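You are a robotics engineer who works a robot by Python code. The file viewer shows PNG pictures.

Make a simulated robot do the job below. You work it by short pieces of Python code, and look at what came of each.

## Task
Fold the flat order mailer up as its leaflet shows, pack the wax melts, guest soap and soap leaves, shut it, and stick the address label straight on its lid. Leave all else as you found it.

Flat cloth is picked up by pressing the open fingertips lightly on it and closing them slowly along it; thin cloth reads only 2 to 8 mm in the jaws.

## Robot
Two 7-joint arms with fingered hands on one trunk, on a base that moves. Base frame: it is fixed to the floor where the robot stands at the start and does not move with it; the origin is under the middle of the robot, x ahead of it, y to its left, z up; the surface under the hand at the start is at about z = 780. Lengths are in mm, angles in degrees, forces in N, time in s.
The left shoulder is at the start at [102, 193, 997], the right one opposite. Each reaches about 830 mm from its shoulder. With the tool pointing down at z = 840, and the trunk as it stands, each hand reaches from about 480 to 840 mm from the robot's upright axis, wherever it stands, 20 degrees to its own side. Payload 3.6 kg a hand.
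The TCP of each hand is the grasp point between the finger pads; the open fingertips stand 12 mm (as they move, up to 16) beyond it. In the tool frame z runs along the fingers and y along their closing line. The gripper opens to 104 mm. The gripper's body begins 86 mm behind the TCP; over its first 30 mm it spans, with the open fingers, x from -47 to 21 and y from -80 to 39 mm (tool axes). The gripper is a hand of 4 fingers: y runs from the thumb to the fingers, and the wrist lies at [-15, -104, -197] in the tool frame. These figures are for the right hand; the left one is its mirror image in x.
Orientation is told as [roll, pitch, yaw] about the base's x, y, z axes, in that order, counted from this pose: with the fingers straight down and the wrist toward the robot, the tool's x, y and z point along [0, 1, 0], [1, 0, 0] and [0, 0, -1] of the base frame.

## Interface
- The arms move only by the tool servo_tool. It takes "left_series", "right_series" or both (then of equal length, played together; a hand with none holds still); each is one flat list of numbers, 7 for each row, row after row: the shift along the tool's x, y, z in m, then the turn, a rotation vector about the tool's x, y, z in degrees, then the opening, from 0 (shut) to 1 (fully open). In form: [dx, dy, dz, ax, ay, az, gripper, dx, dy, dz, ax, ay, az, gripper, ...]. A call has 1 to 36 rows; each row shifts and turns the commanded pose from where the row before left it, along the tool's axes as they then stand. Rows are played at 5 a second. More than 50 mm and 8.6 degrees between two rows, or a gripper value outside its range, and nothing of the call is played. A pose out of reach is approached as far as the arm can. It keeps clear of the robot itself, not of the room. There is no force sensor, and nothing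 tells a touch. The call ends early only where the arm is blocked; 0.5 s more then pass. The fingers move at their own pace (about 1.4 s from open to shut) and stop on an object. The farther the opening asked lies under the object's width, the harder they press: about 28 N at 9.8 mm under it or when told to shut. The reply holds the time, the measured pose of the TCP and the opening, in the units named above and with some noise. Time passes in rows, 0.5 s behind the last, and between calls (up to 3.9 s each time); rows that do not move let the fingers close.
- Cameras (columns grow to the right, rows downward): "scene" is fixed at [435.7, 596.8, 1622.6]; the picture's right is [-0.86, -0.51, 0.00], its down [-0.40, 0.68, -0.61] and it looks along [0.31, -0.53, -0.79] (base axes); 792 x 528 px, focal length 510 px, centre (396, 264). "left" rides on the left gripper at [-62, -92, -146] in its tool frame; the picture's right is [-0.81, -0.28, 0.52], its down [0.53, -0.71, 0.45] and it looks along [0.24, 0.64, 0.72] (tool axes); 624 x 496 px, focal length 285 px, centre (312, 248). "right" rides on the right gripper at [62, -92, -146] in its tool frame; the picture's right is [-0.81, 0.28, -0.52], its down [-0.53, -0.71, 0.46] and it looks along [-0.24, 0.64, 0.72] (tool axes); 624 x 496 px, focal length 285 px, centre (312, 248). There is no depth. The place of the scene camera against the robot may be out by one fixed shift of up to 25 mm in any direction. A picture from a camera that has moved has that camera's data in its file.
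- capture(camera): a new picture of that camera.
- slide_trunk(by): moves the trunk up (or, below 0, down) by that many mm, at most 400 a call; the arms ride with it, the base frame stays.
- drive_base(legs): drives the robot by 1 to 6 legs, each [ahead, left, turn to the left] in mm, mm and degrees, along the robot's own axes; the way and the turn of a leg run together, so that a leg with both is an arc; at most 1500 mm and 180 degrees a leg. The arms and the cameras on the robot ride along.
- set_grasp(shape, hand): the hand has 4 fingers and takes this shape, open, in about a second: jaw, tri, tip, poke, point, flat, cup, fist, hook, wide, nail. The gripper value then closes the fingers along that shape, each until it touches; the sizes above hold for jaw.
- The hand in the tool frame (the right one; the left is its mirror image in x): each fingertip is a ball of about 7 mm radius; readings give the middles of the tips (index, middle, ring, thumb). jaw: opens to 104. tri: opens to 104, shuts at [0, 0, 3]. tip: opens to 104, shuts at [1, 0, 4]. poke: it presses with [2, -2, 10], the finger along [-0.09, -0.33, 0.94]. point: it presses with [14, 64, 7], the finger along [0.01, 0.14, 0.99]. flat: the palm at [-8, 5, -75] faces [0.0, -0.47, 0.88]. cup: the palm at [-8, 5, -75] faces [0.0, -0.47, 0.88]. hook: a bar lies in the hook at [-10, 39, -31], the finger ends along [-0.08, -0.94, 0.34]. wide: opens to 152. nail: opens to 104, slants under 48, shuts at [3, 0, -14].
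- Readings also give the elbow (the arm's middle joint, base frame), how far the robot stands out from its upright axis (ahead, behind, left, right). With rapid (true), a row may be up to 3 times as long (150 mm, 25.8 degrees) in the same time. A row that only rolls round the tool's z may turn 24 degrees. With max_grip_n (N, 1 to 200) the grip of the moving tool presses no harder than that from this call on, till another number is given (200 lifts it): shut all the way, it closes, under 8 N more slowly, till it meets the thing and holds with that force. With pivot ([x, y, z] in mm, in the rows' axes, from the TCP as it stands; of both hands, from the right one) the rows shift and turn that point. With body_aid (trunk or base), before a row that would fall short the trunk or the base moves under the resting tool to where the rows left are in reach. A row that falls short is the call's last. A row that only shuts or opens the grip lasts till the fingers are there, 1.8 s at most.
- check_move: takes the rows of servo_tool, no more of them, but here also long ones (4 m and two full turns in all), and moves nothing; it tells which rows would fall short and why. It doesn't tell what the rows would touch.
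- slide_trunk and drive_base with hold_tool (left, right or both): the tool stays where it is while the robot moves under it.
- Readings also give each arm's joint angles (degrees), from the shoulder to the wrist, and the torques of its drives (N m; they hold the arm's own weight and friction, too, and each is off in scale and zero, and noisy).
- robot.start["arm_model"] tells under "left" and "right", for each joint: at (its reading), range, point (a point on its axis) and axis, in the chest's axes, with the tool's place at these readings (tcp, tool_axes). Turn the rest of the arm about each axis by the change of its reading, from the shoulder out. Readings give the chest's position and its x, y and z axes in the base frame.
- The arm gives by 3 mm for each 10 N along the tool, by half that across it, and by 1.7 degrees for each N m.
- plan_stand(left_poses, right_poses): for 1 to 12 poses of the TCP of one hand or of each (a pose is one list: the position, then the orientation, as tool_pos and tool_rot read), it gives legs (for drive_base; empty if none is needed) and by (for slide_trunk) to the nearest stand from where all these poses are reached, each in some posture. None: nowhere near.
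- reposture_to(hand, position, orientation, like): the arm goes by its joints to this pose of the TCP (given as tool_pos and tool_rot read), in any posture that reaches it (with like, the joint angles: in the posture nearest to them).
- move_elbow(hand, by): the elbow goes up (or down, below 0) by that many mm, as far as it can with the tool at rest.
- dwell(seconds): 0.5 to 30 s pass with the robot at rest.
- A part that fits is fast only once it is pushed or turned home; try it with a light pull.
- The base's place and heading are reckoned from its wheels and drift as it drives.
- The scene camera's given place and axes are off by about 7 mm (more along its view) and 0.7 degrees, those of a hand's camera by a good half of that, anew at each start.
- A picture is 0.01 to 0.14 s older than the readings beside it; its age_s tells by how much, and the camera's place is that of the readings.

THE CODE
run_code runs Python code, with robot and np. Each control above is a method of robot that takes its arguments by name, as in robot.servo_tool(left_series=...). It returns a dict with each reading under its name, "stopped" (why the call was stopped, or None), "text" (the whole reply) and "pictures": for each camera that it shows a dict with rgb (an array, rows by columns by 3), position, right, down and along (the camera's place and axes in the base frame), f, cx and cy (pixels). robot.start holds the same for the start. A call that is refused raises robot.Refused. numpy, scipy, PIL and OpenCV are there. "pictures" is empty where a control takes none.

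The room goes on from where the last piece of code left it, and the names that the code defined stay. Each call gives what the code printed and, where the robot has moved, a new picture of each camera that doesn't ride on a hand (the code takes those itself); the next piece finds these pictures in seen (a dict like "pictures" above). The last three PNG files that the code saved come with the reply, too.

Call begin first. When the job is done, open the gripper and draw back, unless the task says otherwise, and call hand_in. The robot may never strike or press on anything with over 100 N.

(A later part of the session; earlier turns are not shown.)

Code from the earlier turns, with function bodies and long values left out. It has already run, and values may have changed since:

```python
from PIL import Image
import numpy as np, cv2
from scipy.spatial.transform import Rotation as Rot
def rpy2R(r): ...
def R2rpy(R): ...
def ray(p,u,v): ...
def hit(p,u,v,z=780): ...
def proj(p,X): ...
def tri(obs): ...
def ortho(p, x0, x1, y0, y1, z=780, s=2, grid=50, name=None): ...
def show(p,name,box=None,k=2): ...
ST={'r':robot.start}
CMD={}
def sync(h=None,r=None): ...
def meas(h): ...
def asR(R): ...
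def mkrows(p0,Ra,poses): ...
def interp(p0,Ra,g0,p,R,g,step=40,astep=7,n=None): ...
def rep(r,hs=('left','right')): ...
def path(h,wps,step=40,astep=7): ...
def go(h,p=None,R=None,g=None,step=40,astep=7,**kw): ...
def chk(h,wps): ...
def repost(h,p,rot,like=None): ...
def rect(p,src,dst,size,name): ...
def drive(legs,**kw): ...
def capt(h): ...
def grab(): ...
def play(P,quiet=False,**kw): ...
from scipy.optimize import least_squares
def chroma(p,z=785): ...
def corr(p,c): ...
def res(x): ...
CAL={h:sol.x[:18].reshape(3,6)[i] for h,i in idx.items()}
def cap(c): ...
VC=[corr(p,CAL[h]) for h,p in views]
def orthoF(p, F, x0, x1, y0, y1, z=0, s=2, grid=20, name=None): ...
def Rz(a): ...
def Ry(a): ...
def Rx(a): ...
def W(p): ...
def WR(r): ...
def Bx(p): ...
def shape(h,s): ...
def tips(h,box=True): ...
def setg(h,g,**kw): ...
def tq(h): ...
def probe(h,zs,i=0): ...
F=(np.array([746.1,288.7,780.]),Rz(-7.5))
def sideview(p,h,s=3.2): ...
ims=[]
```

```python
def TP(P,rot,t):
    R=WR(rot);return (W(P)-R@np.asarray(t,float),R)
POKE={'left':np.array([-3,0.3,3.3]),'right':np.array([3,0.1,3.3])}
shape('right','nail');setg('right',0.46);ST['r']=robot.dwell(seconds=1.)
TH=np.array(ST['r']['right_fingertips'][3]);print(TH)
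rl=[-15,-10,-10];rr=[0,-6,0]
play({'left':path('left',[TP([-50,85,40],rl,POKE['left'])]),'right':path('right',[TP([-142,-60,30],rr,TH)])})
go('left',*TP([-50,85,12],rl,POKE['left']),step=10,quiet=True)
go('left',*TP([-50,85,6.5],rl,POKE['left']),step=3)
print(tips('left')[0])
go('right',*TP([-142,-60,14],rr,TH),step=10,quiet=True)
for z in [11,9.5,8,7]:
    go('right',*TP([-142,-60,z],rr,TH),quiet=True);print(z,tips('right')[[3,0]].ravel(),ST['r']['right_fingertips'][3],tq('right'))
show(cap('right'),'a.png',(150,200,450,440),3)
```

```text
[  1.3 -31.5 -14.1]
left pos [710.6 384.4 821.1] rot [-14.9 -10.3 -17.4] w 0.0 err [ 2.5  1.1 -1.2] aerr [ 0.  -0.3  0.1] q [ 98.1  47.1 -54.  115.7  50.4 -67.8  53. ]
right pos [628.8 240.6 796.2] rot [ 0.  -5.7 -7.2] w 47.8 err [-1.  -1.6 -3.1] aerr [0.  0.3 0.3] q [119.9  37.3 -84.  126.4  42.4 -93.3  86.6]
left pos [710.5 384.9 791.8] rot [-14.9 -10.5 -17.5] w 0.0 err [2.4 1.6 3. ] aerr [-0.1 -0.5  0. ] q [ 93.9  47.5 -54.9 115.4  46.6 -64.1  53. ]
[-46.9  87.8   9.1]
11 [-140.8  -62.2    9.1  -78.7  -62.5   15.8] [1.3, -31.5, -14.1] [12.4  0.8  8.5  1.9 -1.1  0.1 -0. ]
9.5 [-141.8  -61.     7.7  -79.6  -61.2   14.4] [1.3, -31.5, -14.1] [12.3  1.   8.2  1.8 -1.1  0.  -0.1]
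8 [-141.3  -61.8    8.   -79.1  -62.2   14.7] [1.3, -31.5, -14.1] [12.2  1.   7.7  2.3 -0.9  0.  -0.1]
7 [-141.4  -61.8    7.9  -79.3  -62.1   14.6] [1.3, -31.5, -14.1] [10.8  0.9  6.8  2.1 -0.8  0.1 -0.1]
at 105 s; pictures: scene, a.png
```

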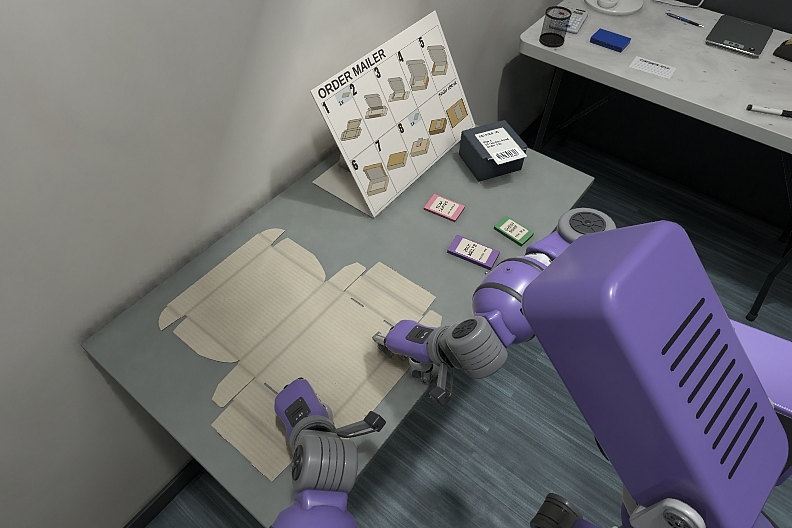

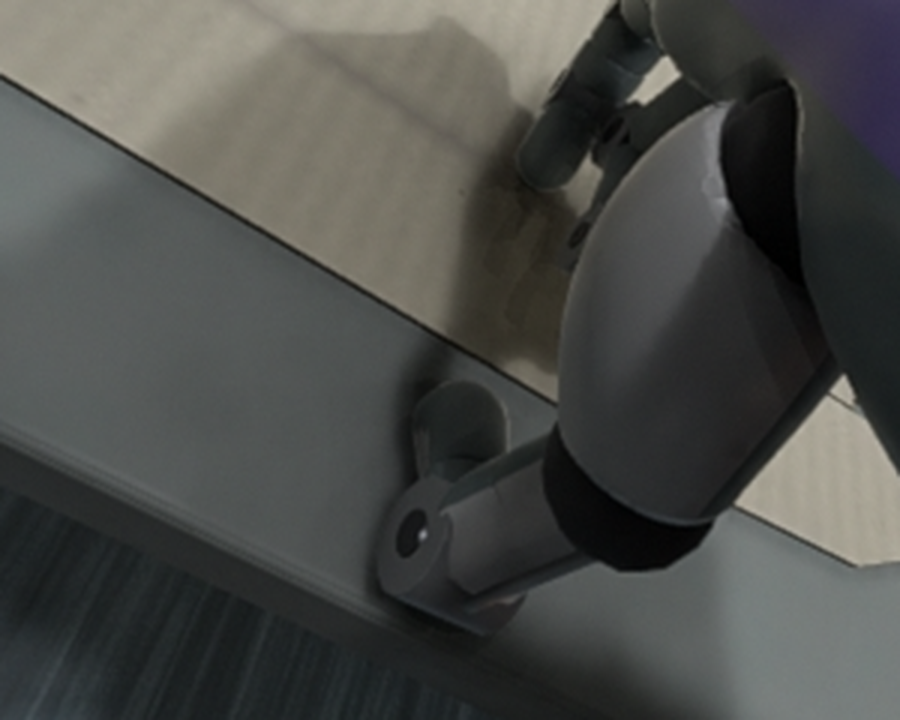

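```python
ims=[]
def crop(p,box,k=2): return np.array(Image.fromarray(p['rgb']).crop(box).resize((int((box[2]-box[0])*k),int((box[3]-box[1])*k)),Image.LANCZOS))
for x in [-131,-126,-121]:
    go('right',*TP([x,-60,7],rr,TH),step=2,quiet=True);print(x,tips('right')[[3,0]].ravel(),ST['r']['right_fingertips'][3],tq('right'))
    ims.append(crop(cap('right'),(200,220,400,420),2.5))
Image.fromarray(np.hstack(ims)).save('a.png')
```

```text
-131 [-130.4  -61.     7.1  -68.2  -61.2   13.6] [1.3, -31.5, -14.1] [11.4  1.6  7.   1.  -0.8  0.2 -0.1]
-126 [-127.1  -60.9    8.3  -65.   -61.2   14.7] [1.3, -31.5, -14.1] [12.   2.3  7.6  1.2 -1.3  0.2 -0.1]
-121 [-120.7  -61.7    8.1  -58.5  -61.8   14.6] [1.3, -31.5, -14.1] [12.3  1.2  8.2  1.  -1.2  0.1 -0.2]
at 108 s; pictures: scene, a.png
```

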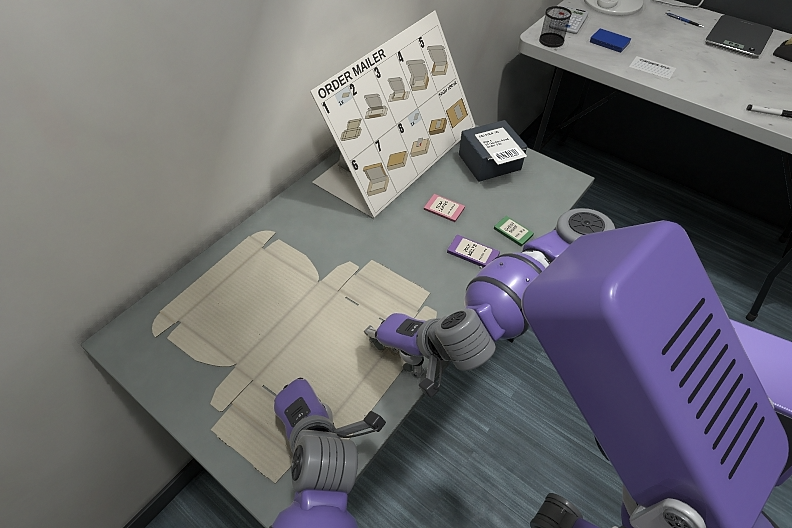

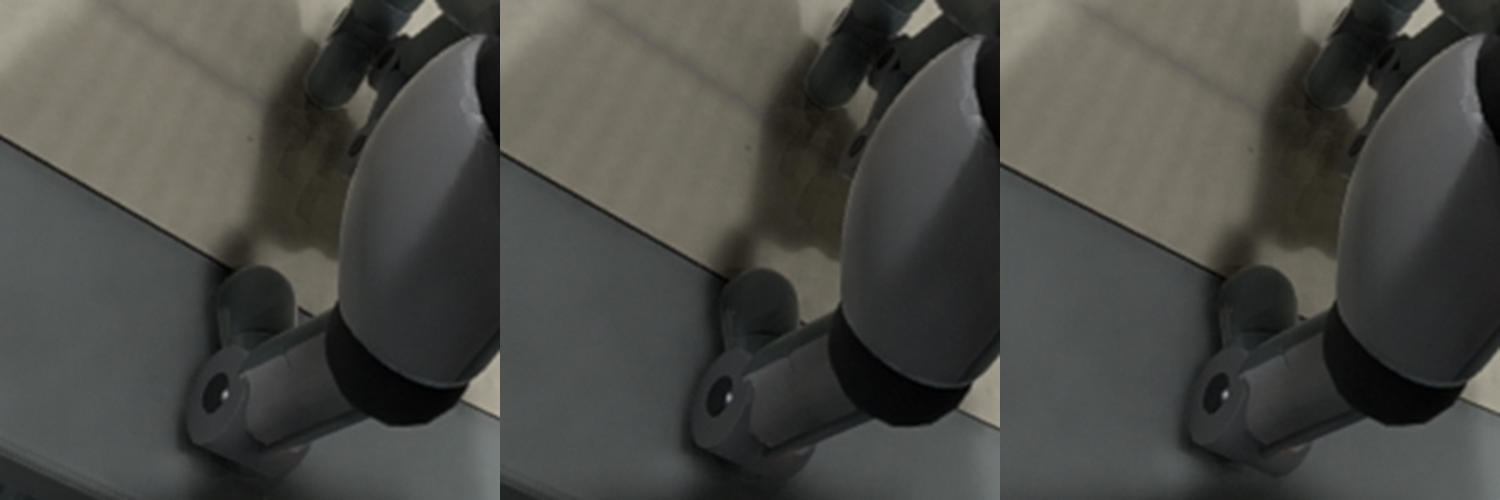

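```python
go('right',*TP([-140,-60,12],rr,TH),step=8,quiet=True)
# panels: name:(parent, hinge point, hinge axis, polygon) in flat coordinates; positive angle folds up/inward
PAN={'base':(None,None,None,[(-80,-123.5),(80,-123.5),(80,123.5),(-80,123.5)]),
'front':('base',(-80,0),(0,1),[(-80,-118.5),(-126,-118.5),(-126,118.5),(-80,118.5)]),
'back':('base',(80,0),(0,-1),[(80,-118.5),(127.5,-118.5),(127.5,118.5),(80,118.5)]),
'lid':('back',(127.5,0),(0,-1),[(127.5,-112),(289,-112),(289,112),(127.5,112)]),
'lip':('lid',(289,0),(0,-1),[(289,-121.5),(335,-121.5),(335,121.5),(289,121.5)])}
for n,s in (('L',1),('R',-1)):
    m=lambda P:[(a,b*s) for a,b in P]
    PAN['ft'+n]=('front',(0,118.5*s),(s,0),m([(-81.5,118.5),(-81.5,189),(-86,193),(-109,193),(-122,168),(-126,118.5)]))
    PAN['bt'+n]=('back',(0,118.5*s),(s,0),m([(81.5,118.5),(81.5,189),(86,193),(109,193),(122,168),(126,118.5)]))
    PAN['side'+n]=('base',(0,123.5*s),(s,0),m([(-80,123.5),(-80,171),(80,171),(80,123.5)]))
    PAN['sp'+n]=('side'+n,(0,171*s),(s,0),m([(-77,171),(-77,177.5),(77,177.5),(77,171)]))
    PAN['in'+n]=('sp'+n,(0,177.5*s),(s,0),m([(-77,177.5),(-74,223.5),(74,223.5),(77,177.5)]))
    PAN['dust'+n]=('lid',(0,112*s),(s,0),m([(128,112),(138,126),(160,140),(197,152),(275,152),(280,112)]))
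    PAN['ear'+n]=('lip',(0,121.5*s),(s,0),m([(290,121.5),(293,163),(310,158),(323,148),(331,134),(333,121.5)]))
def Tp(n,A):
    par,hp,ax,_=PAN[n]
    if par is None: return np.eye(3),np.array([0,0,0.8])
    Rp,tp=Tp(par,A);Rl=Rot.from_rotvec(np.array([*ax,0.])*A.get(n,0),degrees=True).as_matrix();h=np.array([*hp,0.])
    return Rp@Rl,Rp@(h-Rl@h)+tp
def PP(n,pts,A):
    R,t=Tp(n,A);pts=np.array(pts,float)
    if pts.shape[-1]==2: pts=np.concatenate([pts,np.zeros(pts.shape[:-1]+(1,))],-1)
    return pts@R.T+t
def mkF(x,y,a): return (np.array([x,y,780.]),Rz(a))
def Fpar(F): return np.array([F[0][0],F[0][1],np.degrees(np.arctan2(F[1][1,0],F[1][0,0]))])
def over(p,A,box=None,k=2,Ff=None,names=None,col=(255,0,0)):
    Ff=Ff or F
    box=box or (0,0,p['rgb'].shape[1],p['rgb'].shape[0])
    im=crop(p,box,k)
    for n in (PAN if names is None else names):
        X=PP(n,PAN[n][3],A)@Ff[1].T+Ff[0]
        if ((X-p['position'])@p['along']).min()<10: continue
        uv=(proj(p,X)-box[:2])*k-.5
        cv2.polylines(im,[np.round(uv*8).astype(np.int32)],True,col,1,cv2.LINE_AA,3)
    return im
def sv(name,*ims):
    H=max(i.shape[0] for i in ims)
    Image.fromarray(np.hstack([np.pad(i,((0,H-i.shape[0]),(0,4),(0,0))) for i in ims])).save(name)
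from scipy.ndimage import map_coordinates
from scipy.optimize import minimize
def fitflat(ps,F0=None,names=None,A={},rng=(25,25,6)):
    F0=F0 or F
    sI=2;G=np.zeros((700*sI,700*sI),np.uint8)
    for n in PAN: cv2.fillPoly(G,[np.round((np.array(PAN[n][3])[:,::-1]+[350,200])*sI).astype(np.int32)],255)
    pin=[];pout=[]
    for n in (names or PAN):
        P=np.array(PAN[n][3],float);c=P.mean(0)
        for a,b in zip(P,np.roll(P,-1,0)):
            l=np.linalg.norm(b-a);d=(b-a)/l;nn=np.array([d[1],-d[0]]);nn*=np.sign(nn@(a-c))
            for t in np.arange(2,l-1,4):
                q=a+d*t;o=q+nn*4
                if G[int((o[0]+200)*sI),int((o[1]+350)*sI)]==0: pin.append(PP(n,q-nn*2,A));pout.append(PP(n,q+nn*2,A))
    pin=np.array(pin);pout=np.array(pout)
    x=Fpar(F0)
    for sig,n in ((4,300),(1,0)):
        Cs=[]
        for p in ps:
            im=p['rgb'].astype(np.float32);c=(im[...,0]-im[...,2])/(im.sum(-1)+10);lo,hi=np.percentile(c,[35,99])
            Cs.append(cv2.GaussianBlur(np.clip((c-lo)/(hi-lo),0,1),(0,0),sig))
        def f(x):
            Ff=mkF(*x);t=0
            for p,c in zip(ps,Cs):
                a=proj(p,pin@Ff[1].T+Ff[0])-.5;b=proj(p,pout@Ff[1].T+Ff[0])-.5
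                t+=np.sum(map_coordinates(c,a.T[::-1],order=1,mode='nearest')-map_coordinates(c,b.T[::-1],order=1,mode='nearest'))
            return -t
        if n:
            cand=[x]+[x+np.random.uniform(-1,1,3)*rng for _ in range(n)];x=min(cand,key=f)
        x=minimize(f,x,method='Nelder-Mead',options={'initial_simplex':x+np.vstack([np.zeros(3),np.diag([2,2,.7])])}).x
    return mkF(*x)
print('check start',Fpar(fitflat([VC[-1]])),Fpar(fitflat([VC[0],VC[6]])))
S=cap('scene');Pl=cap('left');Pr=cap('right')
print(Fpar(fitflat([S])),Fpar(fitflat([Pl,Pr])))
F=fitflat([S,Pl,Pr])
sv('a.png',over(S,{},(130,200,470,500),2.5),over(Pr,{},k=1.3))
```

```text
check start [745.4 289.6  -7.4] [745.1 288.8  -7.4]
[750.4 291.5  -4.4] [751.2 291.7  -4.6]
at 110 s; pictures: scene, a.png
```

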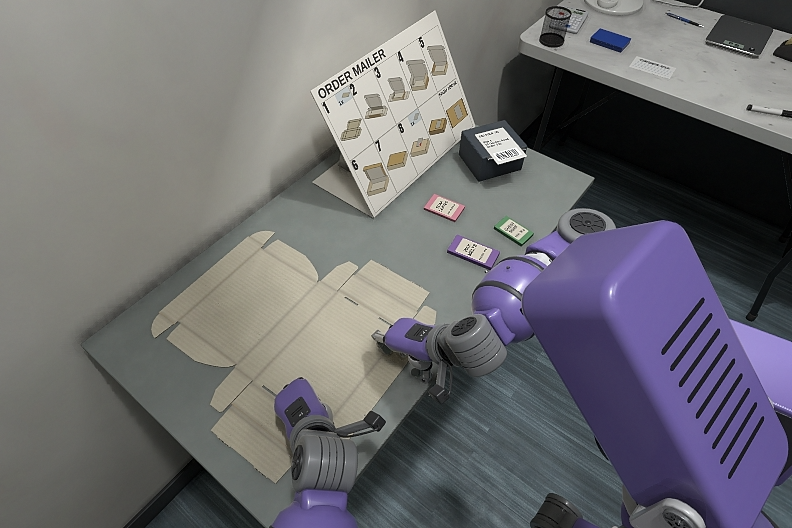

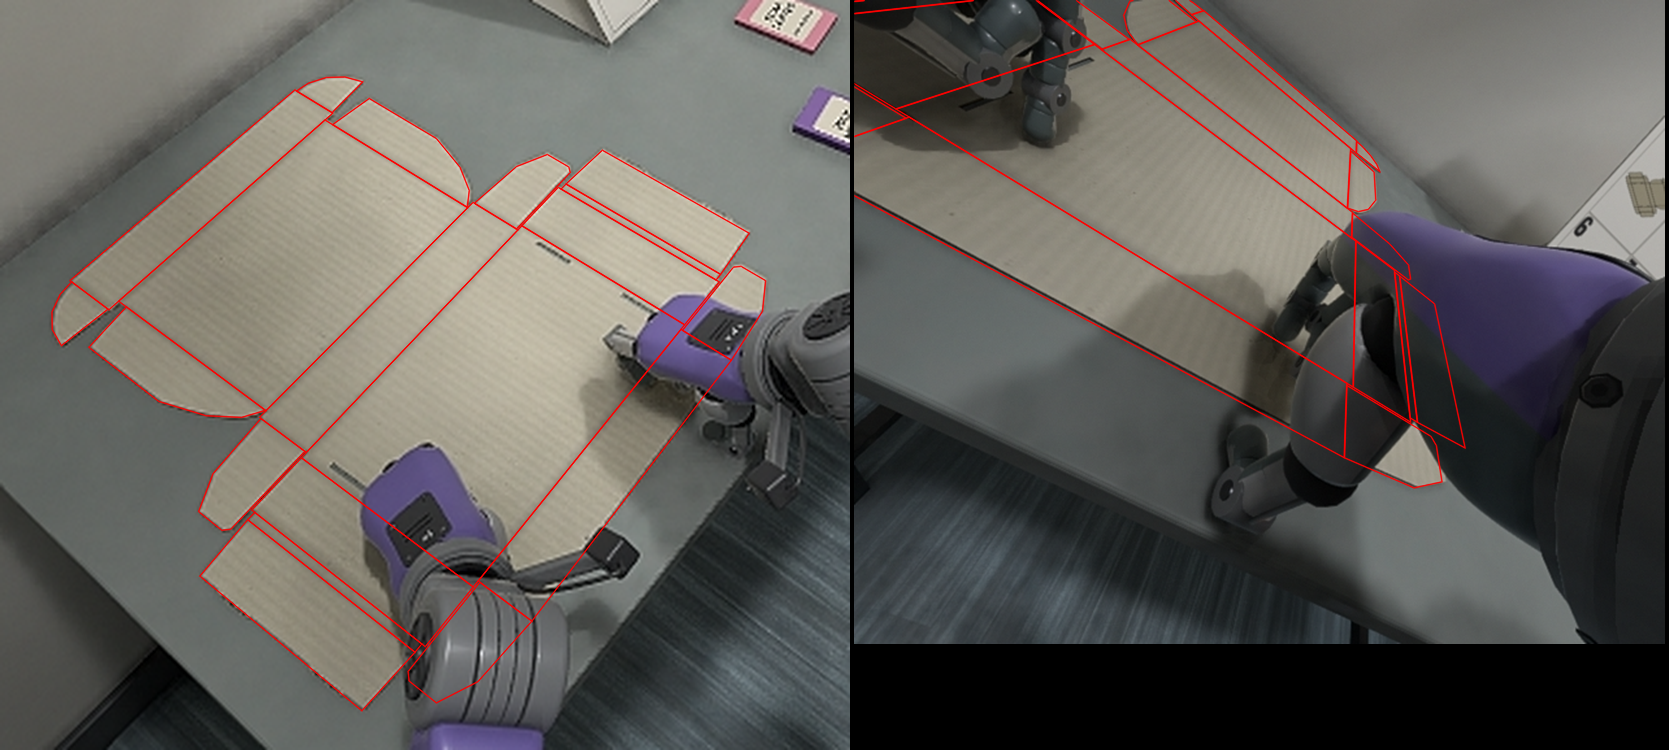

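```python
go('left',CMD['left'][0]+[0,0,40],quiet=True);shape('left','jaw')
go('left',W([5,75,35]),WR([0,0,0]),quiet=True)
go('left',W([5,75,14]),step=8,quiet=True)
for z in [11,9.5,8]:
    go('left',W([5,75,z]),quiet=True);print(z,tips('left')[:,2],np.array(ST['r']['left_fingertips']).ravel(),meas('left')[0][2]-CMD['left'][0][2])
rr=[8,-3,0]
go('right',*TP([-138,-65,14],rr,TH),quiet=True)
go('right',*TP([-138,-65,7],rr,TH),step=3,quiet=True)
ims=[]
for x in [-128,-125,-122]:
    go('right',*TP([x,-65,7],rr,TH),step=2,quiet=True);print(x,tips('right')[[3,0]].ravel(),ST['r']['right_fingertips'][3],tq('right'))
    ims.append(crop(cap('right'),(200,220,400,420),2.5))
sv('a.png',*ims)
```

```text
11 [ 8.3  8.6 13.  10.6] [ -6.4  55.1   4.1  10.6  59.7   3.8  28.3  60.   -0.5  -0.9 -59.    1. ] 1.0
9.5 [ 8.3  8.6 13.  10.4] [ -6.4  55.1   4.1  10.6  59.7   3.8  28.3  60.   -0.5  -0.9 -59.    1. ] 2.3999999999999773
8 [10.1 10.4 14.7 11.6] [ -6.4  55.1   4.1  10.6  59.7   3.8  28.3  60.   -0.5  -0.9 -59.    1. ] 5.399999999999977
-128 [-129.4  -66.6    7.9  -67.2  -66.6   11.3] [0.9, -31.3, -14.1] [10.2  2.3  6.1 -0.2 -0.9 -0.2 -0.2]
-125 [-125.8  -66.9    8.   -63.   -66.    11.7] [-0.1, -31.9, -13.8] [10.6  2.1  6.  -0.6 -1.1 -0.1 -0.3]
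-122 [-123.9  -66.4    9.3  -60.9  -66.3   12.4] [0.9, -32.1, -14.4] [10.6  2.4  6.3  0.4 -1.2  0.2 -0.1]
at 121 s; pictures: scene, a.png
```

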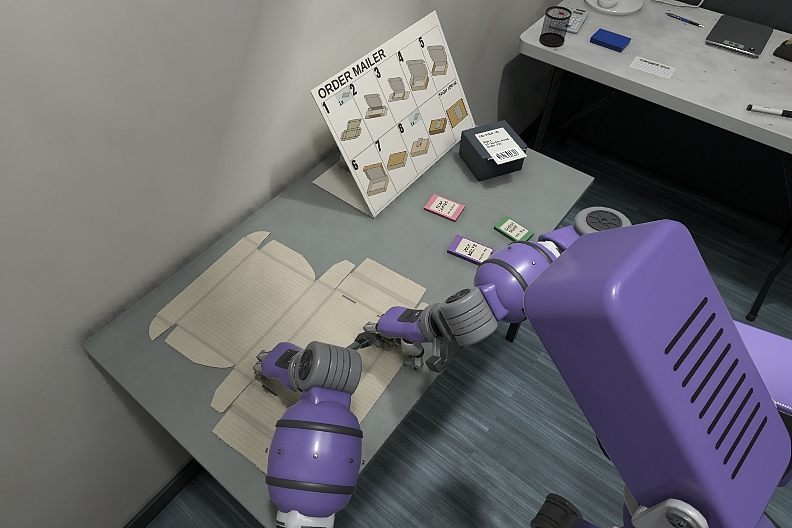

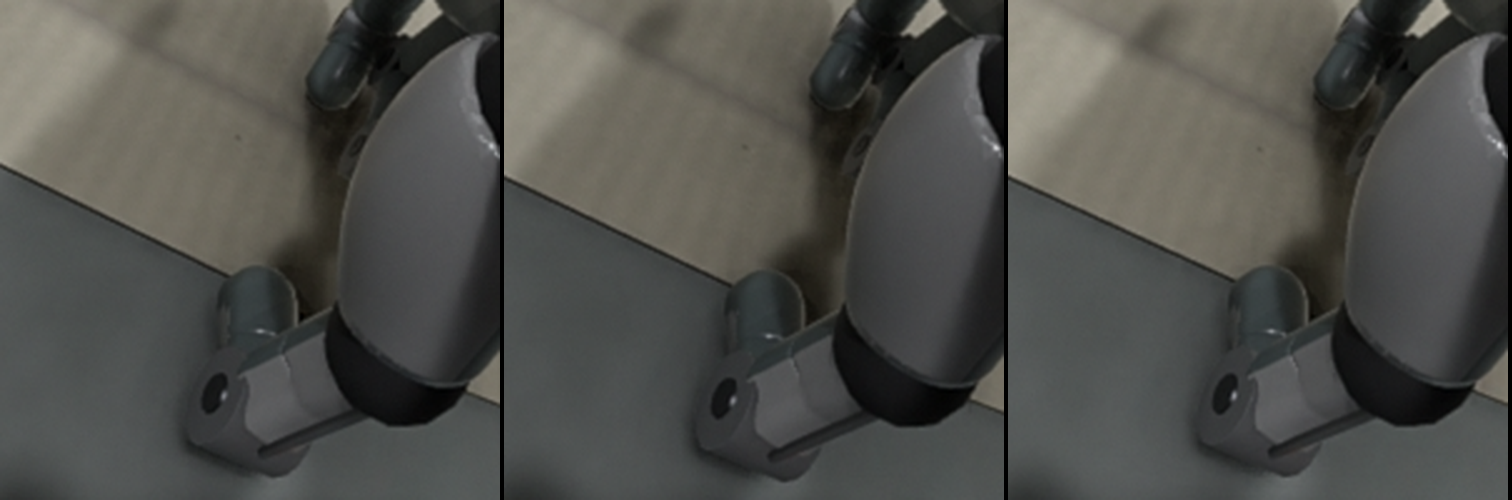

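```python
rep(ST['r']);print(tips('left'))
ims=[]
for x,z in [(-120,10),(-119,14),(-116,20)]:
    go('right',*TP([x,-65,z],rr,TH),step=1.5,quiet=True);print(x,tips('right')[[3,0]].ravel(),ST['r']['right_fingertips'][3],tq('right'))
    ims.append(crop(cap('right'),(200,220,400,420),2.5))
sv('a.png',*ims)
```

```text
left pos [764.6 367.3 791.6] rot [ 0.2 -0.8 -4.3] w 95.6 err [2.6 1.1 3.6] aerr [ 0.1 -0.8  0.3] q [108.6  28.6 -64.9  94.7  40.9 -86.8  57.8]
right pos [654.9 234.1 776.5] rot [ 7.7 -2.8 -4.4] w 48.2 err [-1.4 -0.8  2. ] aerr [-0.3  0.2  0.2] q [115.8  42.5 -82.6 120.   44.7 -77.2  80.3]
[[ 65.8  70.5  10.9]
 [ 67.4  87.5   8.7]
 [ 67.3 105.   13. ]
 [-51.5  75.1   9.8]]
-120 [-120.2  -66.9    9.5  -57.2  -66.8   12.7] [0.9, -32.1, -14.4] [13.3  1.1  9.   2.2 -1.1  0.3  0. ]
-119 [-119.   -66.    12.3  -56.   -66.9   15.4] [1.9, -32.0, -14.3] [13.3  1.1  9.   1.7 -0.8  0.2 -0.1]
-116 [-117.6  -67.2   18.3  -55.   -67.2   21.6] [1.2, -31.7, -14.3] [12.7  2.1  9.   2.1 -0.9  0.3 -0. ]
at 128 s; pictures: scene, a.png
```

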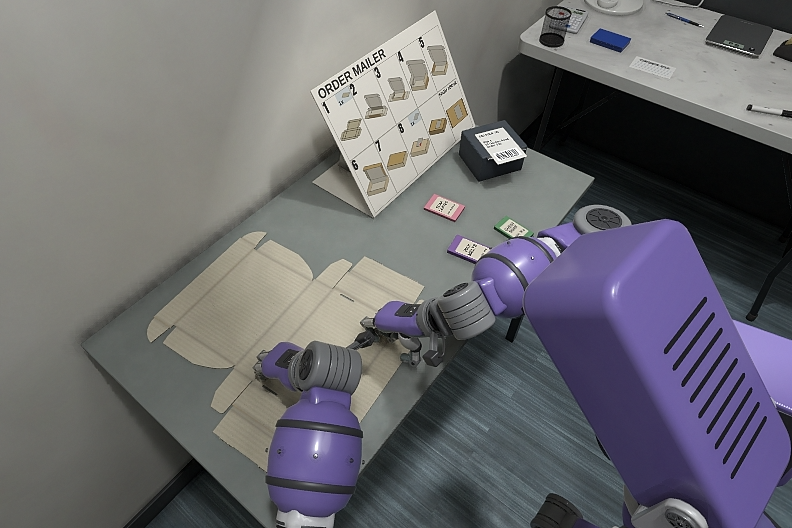

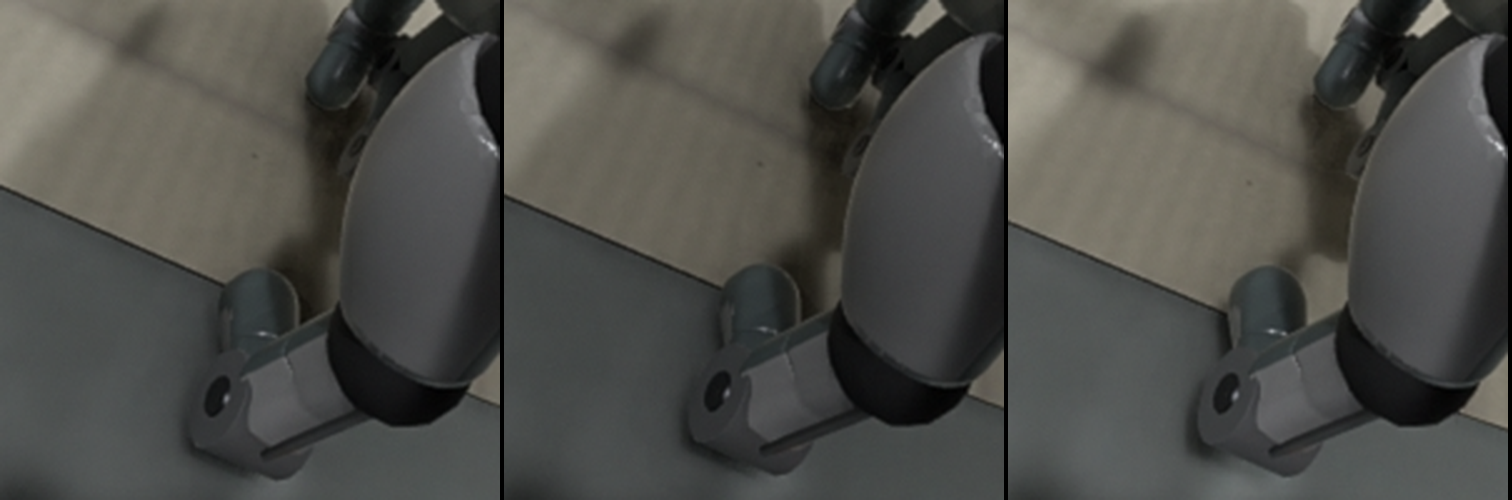

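```python
play({'left':path('left',[(CMD['left'][0]+[0,0,60],),(W([-40,130,110]),WR([-12,-8,-5]))]),'right':path('right',[(CMD['right'][0]+[0,0,60],),(W([-40,-130,110]),WR([12,-8,5]))])},quiet=True)
shape('left','poke');shape('right','poke')
def look(): return cap('scene'),cap('left'),cap('right')
S,Pl,Pr=look();F=fitflat([S,Pl,Pr]);print(Fpar(F))
T0=mkF(746.1,288.7,-7.5)
sv('a.png',orthoF(VC[0],T0,-220,0,50,320,s=2.5),orthoF(VC[6],T0,-220,0,-330,-50,s=2.5))
print([ (T0[1].T@(hit(VC[-1],u,v)-T0[0])) for u,v in [(82,344),(594,178),(320,524),(480,320)]])
```

```text
[756.3 286.8  -1.9]
[array([385.7, 272.5,   0. ]), array([-171.7, -747.5,   -0. ]), array([-175.4,  220.5,    0. ]), array([-171.3, -232.9,   -0. ])]
at 135 s; pictures: scene, a.png
```

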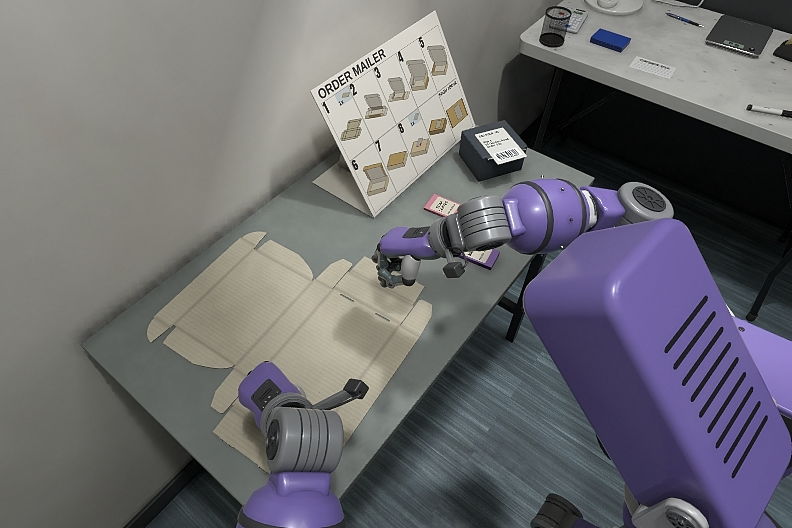

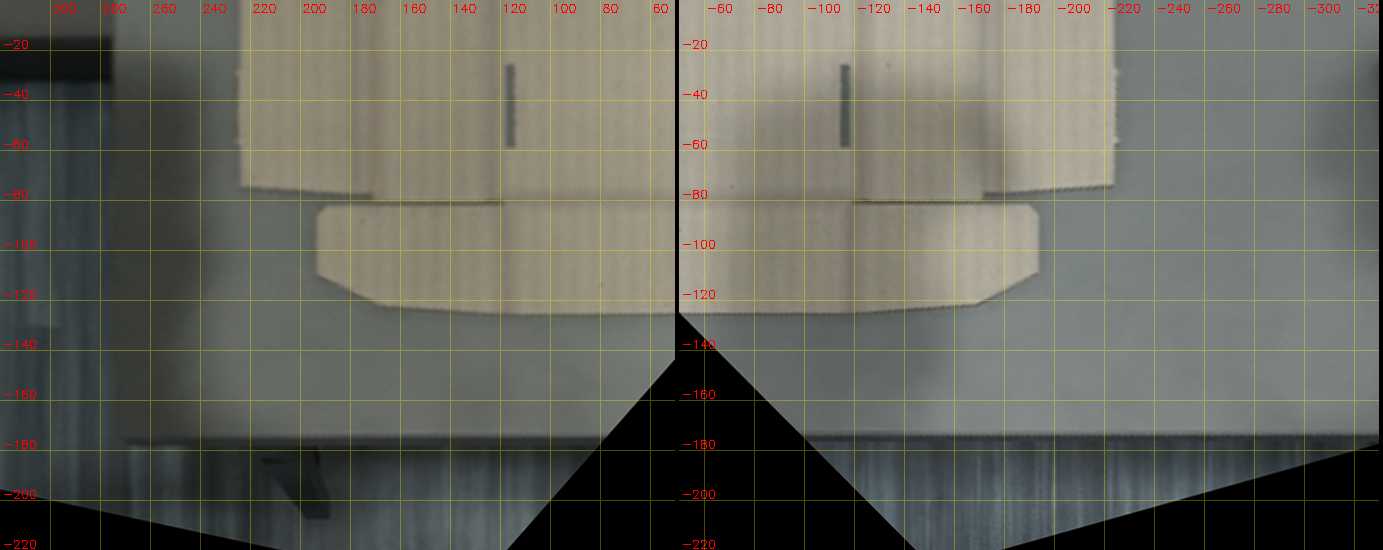

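```python
TB=(T0[0]+T0[1]@[-174,0,0],Rz(-7.3))
AM=robot.start['arm_model']
def fk(h,q,full=False):
    m=AM[h];R=np.eye(3);t=np.zeros(3);J=[]
    for i in range(7):
        a=np.array(m['axis'][i]);a=a/np.linalg.norm(a);p=np.array(m['point'][i])
        J.append((R@p+t,R@a))
        Ri=Rot.from_rotvec(a*np.radians(q[i]-m['at'][i])).as_matrix();t=t+R@(p-Ri@p);R=R@Ri
    out=R@np.array(m['tcp'])+t,R@np.array(m['tool_axes']).T
    return (*out,J) if full else out
def chest(shift=(0,0,0)):
    r=ST['r'];return np.array(r['chest position'])+shift,np.array(r['chest axes']).T
def ik(h,p,R,q0=None,shift=(0,0,0),tries=1):
    c,Rc=chest(shift);pl=Rc.T@(p-c);Rl=Rc.T@R;rg=np.array(AM[h]['range']);mid=rg.mean(1);hw=(rg[:,1]-rg[:,0])/2
    q0=np.array(ST['r'][h+'_joint angles'] if q0 is None else q0,float)
    def f(q):
        a,B=fk(h,q);return np.r_[a-pl,Rot.from_matrix(B@Rl.T).as_rotvec()*200,((q-mid)/hw)**4*1.0]
    best=None
    for k in range(tries):
        s=least_squares(f,np.clip(q0+(np.random.randn(7)*40 if k else 0),rg[:,0]+1,rg[:,1]-1),bounds=(rg[:,0],rg[:,1]),max_nfev=60)
        if best is None or s.cost<best.cost: best=s
    return best.x,np.linalg.norm(best.fun[:6]),np.minimum(best.x-rg[:,0],rg[:,1]-best.x).min()
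c,Rc=chest();a,B=fk('right',ST['r']['right_joint angles']);print(c+Rc@a,meas('right')[0],R2rpy(Rc@B))
Fk=F;F=(TB[0]+TB[1]@[50,-10,0],TB[1])
cands={'front':([-130,-20,0],[0,-25,0]),'down':([0,-60,10],[0,0,0]),'downfront':([-80,-60,10],[0,0,0]),'back':([110,-100,20],[0,0,0]),'side45':([0,-170,20],[0,0,45]),'side90':([0,-150,20],[0,0,90]),'side90p':([0,-180,10],[0,-25,90]),'lid':([200,-130,100],[30,-20,30]),'lidtop':([130,0,250],[0,-30,0]),'horiz':([-130,-120,25],[0,-60,0]),'yaw-45':([0,-100,20],[0,0,-45]),'yaw-90':([0,-100,20],[0,0,-90])}
for k,(p,r_) in cands.items():
    print(k,[ '%d/%d'%ik('right',W(p),WR(r_),shift=TB[1]@[dx,0,0])[1:] for dx in (40,0,-50,-100)])
F=Fk
print(TB[1].T@(np.r_[ST['r']['robot x, y, heading'][:2],780]-TB[0]))
```

```text
[700.7 165.9 892.2] [699.6 167.2 892.9] [12.  -8.1  0.6]
front ['37/0', '27/0', '6/0', '0/5']
down ['0/9', '0/18', '0/29', '0/35']
downfront ['16/0', '0/2', '0/11', '0/22']
back ['0/31', '0/36', '0/39', '0/42']
side45 ['0/14', '0/23', '0/35', '0/48']
side90 ['0/32', '0/40', '0/37', '0/34']
side90p ['0/31', '0/33', '0/37', '0/28']
lid ['0/59', '0/56', '0/33', '24/9']
lidtop ['0/19', '0/23', '0/29', '0/35']
horiz ['30/0', '26/0', '14/0', '0/1']
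yaw-45 ['0/14', '0/15', '0/17', '0/20']
yaw-90 ['0/0', '0/7', '0/13', '0/12']
[-461.1  -15.3    0. ]
at 135 s; pictures: none, as the robot has not moved
```

```python
drive([[-90,0,0]])
WOFF=[np.eye(3),np.zeros(3)]   # old base frame -> present base frame
def cap(c):
    r=robot.capture(camera=c); p=corr(r['pictures'][c],CAL[c])
    if c=='scene':
        p['position']=WOFF[0]@p['position']+WOFF[1]
        for k in ('right','down','along'): p[k]=WOFF[0]@p[k]
    return p
play({'left':path('left',[(W([-20,170,170]),WR([-12,0,-20]))]),'right':path('right',[(W([-20,-170,170]),WR([12,0,20]))])},quiet=True)
robot.dwell(seconds=.5)
S,Pl,Pr=look();print(Fpar(F),Fpar(fitflat([S])),Fpar(fitflat([Pl])),Fpar(fitflat([Pr])))
```

```text
[20.5, 363.9, -6.1] None
left pos [633.1 432.6 890. ] rot [-11.8  -8.3  -9.7] w 0.0 err [0. 0. 0.] aerr [0. 0. 0.] q [106.9  47.  -50.8 113.6  54.8 -81.1  55. ]
right pos [608.5 176.2 892.7] rot [12.  -7.9  0.7] w 0.0 err [0. 0. 0.] aerr [0. 0. 0.] q [123.8  52.2 -72.3 111.5  63.4 -68.3  57.9]
[756.3 286.8  -1.9] [756.2 286.7  -1.7] [756.6 286.   -1.9] [756.5 284.8  -1.6]
at 139 s; pictures: scene
```

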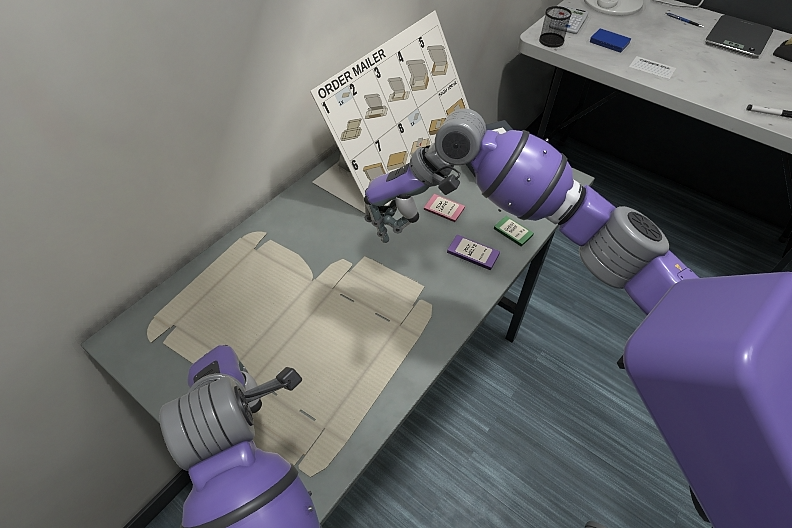

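```python
def TPF(Ff,P,rot,t):
    R=Ff[1]@asR(rot);return (Ff[0]+Ff[1]@np.asarray(P,float)-R@np.asarray(t,float),R)
RL=[-10,-10,-5];RR=[10,-10,5]
def both(l,r,step=40,**kw):
    a=path('left',l,step);b=path('right',r,step)
    return play({'left':a,'right':b},**kw)
def drag(F2,pl=(10,85),pr=(10,-85),z=6.5,step=10,up=50):
    both([TP([*pl,up],RL,POKE['left'])],[TP([*pr,up],RR,POKE['right'])],quiet=True)
    both([TP([*pl,14],RL,POKE['left'])],[TP([*pr,14],RR,POKE['right'])],step=12,quiet=True)
    both([TP([*pl,z],RL,POKE['left'])],[TP([*pr,z],RR,POKE['right'])],step=3,quiet=True)
    print(tips('left')[0],tips('right')[0])
    a,b=Fpar(F),Fpar(F2);n=int(np.ceil((np.linalg.norm((b-a)[:2])+abs(b[2]-a[2])*2)/step))
    Fs=[mkF(*(a+(b-a)*i/n)) for i in range(1,n+1)]
    play({'left':[(*TPF(f,[*pl,z],RL,POKE['left']),CMD['left'][2]) for f in Fs],'right':[(*TPF(f,[*pr,z],RR,POKE['right']),CMD['right'][2]) for f in Fs]})
F2=(TB[0]+TB[1]@[50,-10,0],TB[1])
drag(F2)
S,Pl,Pr=look();F=fitflat([S,Pl,Pr],F2);print(Fpar(F),Fpar(F2))
```

```text
[10.7 87.1  8.9] [  9.4 -87.2   9.5]
left pos [644.4 383.2 790.6] rot [-10.  -10.4 -12.1] w 0.0 err [1.8 1.4 1.5] aerr [-0.1 -0.4  0.2] q [ 98.   40.8 -59.5 110.5  38.4 -71.   58.5]
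right pos [622.1 204.5 791.3] rot [ 10.  -10.   -2.3] w 0.0 err [ 1.8 -1.6  2.1] aerr [ 0. -0. -0.] q [113.6  47.  -79.6 112.   42.  -63.8  70.9]
[728.9 293.1   1.3] [621.9 295.1  -7.3]
at 147 s; pictures: scene
```

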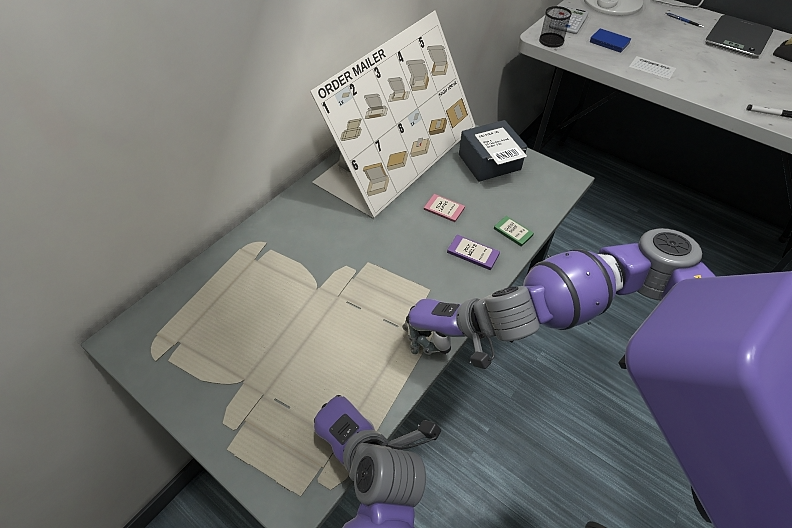

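```python
def lift(dz=40,hs=('left','right'),step=20):
    return play({h:path(h,[(CMD[h][0]+[0,0,dz],)],step) for h in hs},quiet=True)
lift(30)
RL=[-10,-35,-5];RR=[10,-35,5]
Fm=mkF(*(Fpar(F)*.6+Fpar(F2)*.4))
drag(Fm,pl=(40,85),pr=(40,-85),z=6,step=6)
print(tips('left')[0],tips('right')[0],ST['r']['left_fingertips'][0],ST['r']['right_fingertips'][0])
S,Pl,Pr=look();F=fitflat([S,Pl,Pr],Fm);print(Fpar(F),Fpar(Fm))
```

```text
[36.3 86.5  7.3] [ 42.9 -86.3   8.8]
left pos [728.1 381.7 788. ] rot [-10.1 -35.3  -6.8] w 0.0 err [ 0.2  0.6 -0.1] aerr [-0.1 -0.3  0.3] q [ 89.2  36.7 -59.  101.9   2.6 -52.3  69.9]
right pos [724.7 203.1 789. ] rot [ 10.5 -35.2   2.6] w 0.0 err [ 3.2 -0.8  0.8] aerr [ 0.4 -0.2 -0. ] q [ 97.8  40.4 -68.7  96.2  10.6 -38.8  70.5]
[ 3.1 85.5  7. ] [ -7.8 -87.1   7.2] [-2.4, 1.3, 2.6] [2.6, -2.2, 1.2]
[719.6 293.1   1.2] [686.1 293.9  -2.1]
at 153 s; pictures: scene
```

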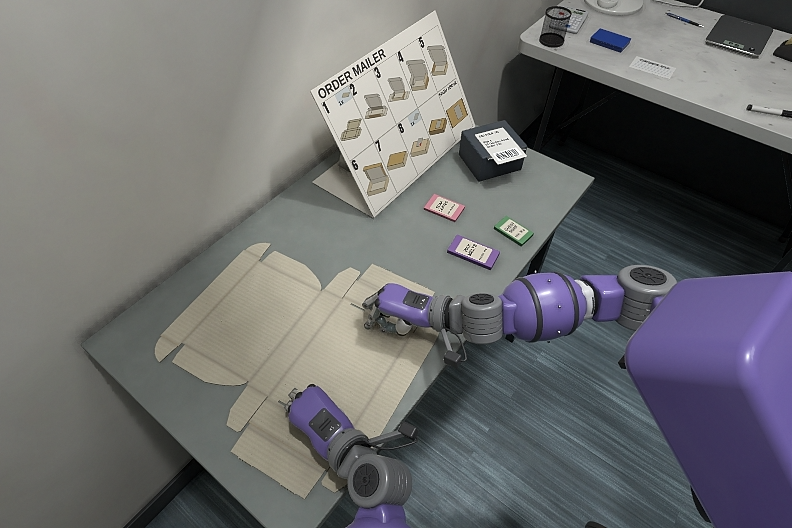

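```python
lift(20)
Fm=mkF(*(Fpar(F)*.65+Fpar(F2)*.35))
drag(Fm,pl=(40,85),pr=(40,-85),z=2.5,step=6,up=28)
print(tips('left')[0],tips('right')[0],ST['r']['left_fingertips'][0],ST['r']['right_fingertips'][0],tq('left'),tq('right'))
S,Pl,Pr=look();F=fitflat([S,Pl,Pr],Fm);print(Fpar(F),Fpar(Fm))
```

```text
[41.5 87.9  5.7] [ 42.  -87.4   7.2]
left pos [727.3 381.5 787.6] rot [ -9.7 -35.4  -6.6] w 0.0 err [0.7 0.3 3. ] aerr [ 0.2 -0.4  0.3] q [ 88.7  36.1 -58.3 101.9   2.  -53.   69.4]
right pos [723.8 201.6 788.5] rot [  9.8 -35.2   3.5] w 0.0 err [ 2.5 -2.4  3.8] aerr [-0.2 -0.2  0.2] q [ 97.7  40.5 -68.4  95.9  11.1 -38.   69.3]
[10.5 86.1  5.3] [  2.8 -89.    6.2] [-1.5, -0.3, 2.9] [2.1, -0.8, 2.7] [ 9.6  2.1  6.9  2.   0.1  0.1 -0. ] [10.7  4.4  5.6  4.   0.1 -0.2 -0.2]
[711.9 292.8   1. ] [685.4 293.8  -1.8]
at 159 s; pictures: scene
```

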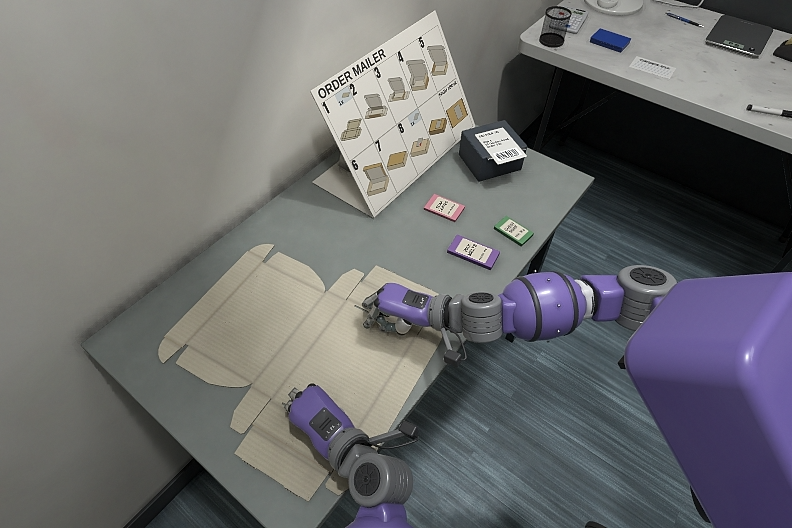

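```python
lift(25)
RL=[0,-5,0];RR=[0,-5,0]
drag(mkF(*(Fpar(F)*.5+Fpar(F2)*.5)),pl=(85,208),pr=(85,-208),z=6.8,step=5,up=35)
print(tips('left')[0],tips('right')[0],ST['r']['left_fingertips'][0],ST['r']['right_fingertips'][0])
Fm=mkF(*(Fpar(F)*.5+Fpar(F2)*.5))
S,Pl,Pr=look();F=fitflat([S,Pl,Pr],Fm);print(Fpar(F),Fpar(Fm));print(tips('left')[0],tips('right')[0])
```

```text
[ 85.1 209.7   6.7] [  88.5 -209.5    7.7]
left pos [764.4 500.8 791.3] rot [ 0.1 -5.1 -3. ] w 0.0 err [1.6 0.8 1.2] aerr [ 0.1 -0.1  0.2] q [108.1  37.3 -60.9  78.7  44.6 -69.6  40.2]
right pos [741.7  75.9 790.3] rot [ 0.  -5.3 -2.9] w 0.0 err [ 2.  -2.7  0.2] aerr [-0.  -0.3  0.3] q [121.7  37.4 -83.1  69.6  61.  -54.9  35.8]
[ 54.3 205.5   8.5] [  24.2 -215.     8.3] [-1.7, -1.9, 2.6] [2.2, -2.3, 1.8]
[676.6 292.4  -2.3] [666.9 294.   -3.2]
[ 77.6 210.1   8.5] [  71.8 -211.4    8.3]
at 166 s; pictures: scene
```

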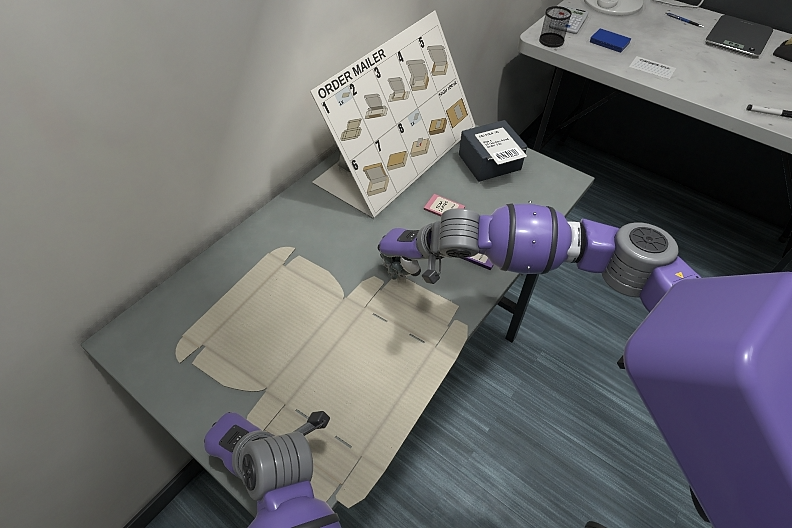

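```python
both([TPF(F2,[76,208,6.8],RL,POKE['left'])],[TPF(F2,[73,-208,6.8],RR,POKE['right'])],step=4)
S,Pl,Pr=look();F=fitflat([S,Pl,Pr],F2);print(Fpar(F),Fpar(F2));print(tips('left')[0],tips('right')[0])
sv('a.png',over(Pl,{},(150,100,624,450),1.5),over(Pr,{},(0,100,474,450),1.5))
```

```text
left pos [724.8 496.  789. ] rot [ 0.2 -5.  -7.2] w 0.0 err [ 1.3  1.2 -1.1] aerr [ 0.2 -0.   0.1] q [105.   42.4 -60.   90.2  45.7 -71.3  41.2]
right pos [669.   76.4 790.8] rot [ 0.1 -5.2 -6.9] w 0.0 err [ 1.9 -0.2  0.7] aerr [ 0.1 -0.2  0.4] q [120.6  49.5 -83.8  93.4  53.2 -62.1  52.5]
[622.3 294.5  -6.5] [621.9 295.1  -7.3]
[ 77.6 209.8   7.2] [  71.9 -208.4    7.9]
at 170 s; pictures: scene, a.png
```

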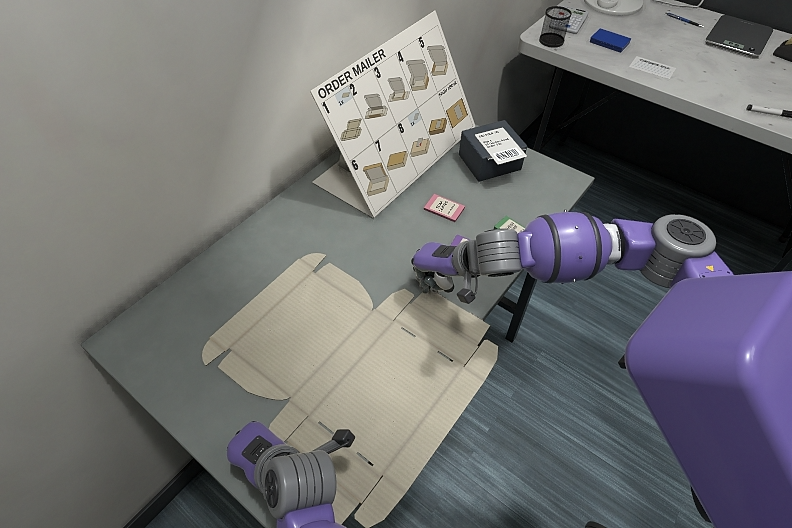

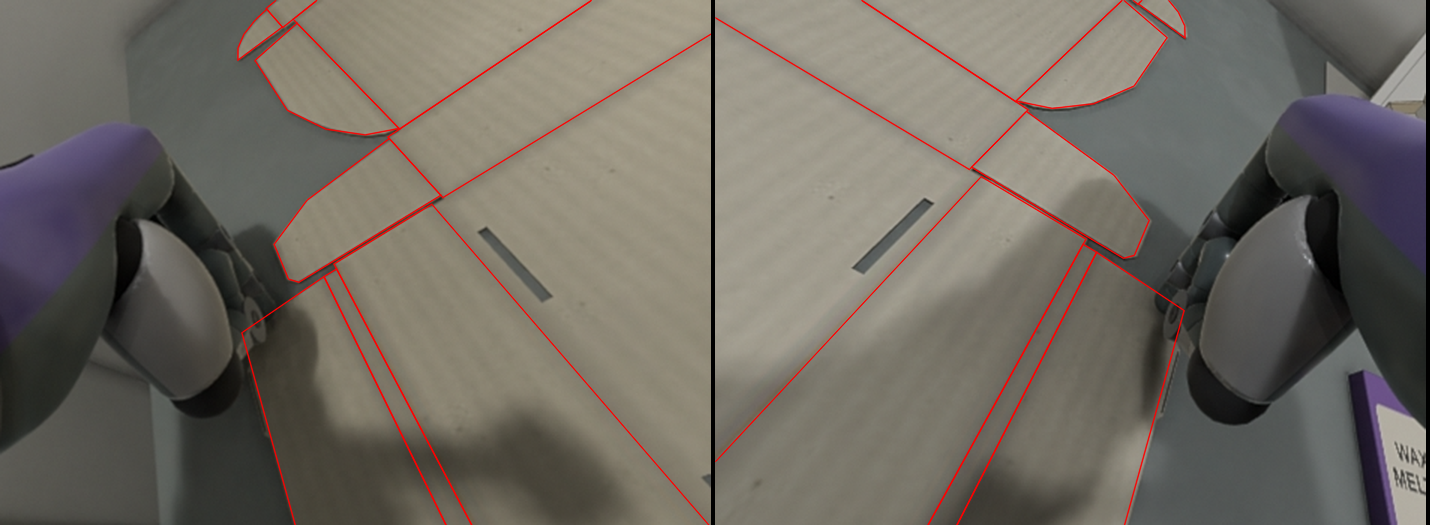

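```python
both([TP([88,208,7.5],RL,POKE['left']),TP([88,208,70],RL,POKE['left'])],[TP([88,-208,7.5],RR,POKE['right']),TP([88,-208,70],RR,POKE['right'])],step=12,quiet=True)
shape('left','jaw');shape('right','nail');setg('right',0.46)
rh=Rz(-45)@rpy2R([0,-1.5,0])
rr=[0,-20,15]
TH=np.array(ST['r']['right_fingertips'][3]);print(TH)
both([(W([15,60,60]),WR(rh))],[TP([-150,-60,70],rr,TH)])
go('left',W([15,60,16]),step=12,quiet=True)
go('left',W([15,60,8]),step=3)
print(tips('left'),tq('left'))
go('right',*TP([-150,-60,-10],rr,TH),step=15,quiet=True)
print(tips('right'))
```

```text
[  0.8 -31.9 -13.6]
left pos [643.2 352.4 837.6] rot [  0.4  -1.4 -51. ] w 95.7 err [-0.8 -0.  -2.4] aerr [ 0.3 -0.2  0.5] q [110.3  32.5 -58.4  93.   69.6 -74.    8.1]
right pos [500.4 252.2 848.6] rot [  0.1 -20.    8.5] w 47.8 err [-0.5 -3.9  0.5] aerr [0.1 0.  0. ] q [120.5  48.7 -83.2 143.8  32.1 -84.2  80.7]
left pos [645.1 352.  790.7] rot [  0.3  -1.7 -51.4] w 95.1 err [ 1.1 -0.4  2.7] aerr [ 0.  -0.4  0.1] q [106.2  33.4 -61.   93.   67.1 -68.3   7. ]
[[ 53.   14.3   8.8]
 [ 65.8  25.8   8.6]
 [ 76.2  37.2  12.6]
 [-25.7 103.    8.3]] [11.   1.   6.3  0.9  0.1  0.1  0.1]
[[ -92.8  -45.5   11.9]
 [-133.   -66.8   31. ]
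 [-134.4  -83.5   36.6]
 [-149.2  -61.1  -10.5]]
at 182 s; pictures: scene
```

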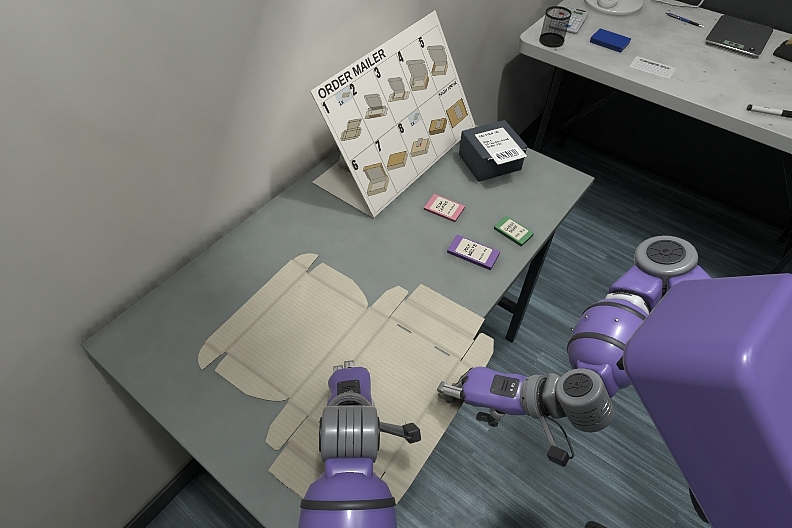

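```python
def arcF(th,r=37,off=8.5,y=-60):
    t=np.radians(th);return [-80-r*np.cos(t)-off*np.sin(t),y,.8+r*np.sin(t)-off*np.cos(t)]
go('right',*TP([-117,-60,-10],rr,TH),step=10,quiet=True)
play({'right':path('right',[TP(arcF(t),rr,TH) for t in range(0,61,6)])})
S,Pl,Pr=look();print(tips('left')[:,2],tips('right')[3],tq('right'))
A={'front':60}
sv('a.png',over(S,A,(250,270,530,528),2.5),over(Pr,A,(0,0,500,450),1.5))
```

```text
right pos [545.2 249.2 805.9] rot [  0.1 -20.1   8.7] w 48.0 err [ 0.5 -2.  -0.8] aerr [ 0.1 -0.1  0.2] q [117.   47.5 -87.8 134.   25.1 -74.9  79. ]
[11.6 11.6 15.4  9.3] [-105.2  -62.    27.7] [13.2  0.9 10.   1.5 -1.8  0.5 -0.1]
at 189 s; pictures: scene, a.png
```

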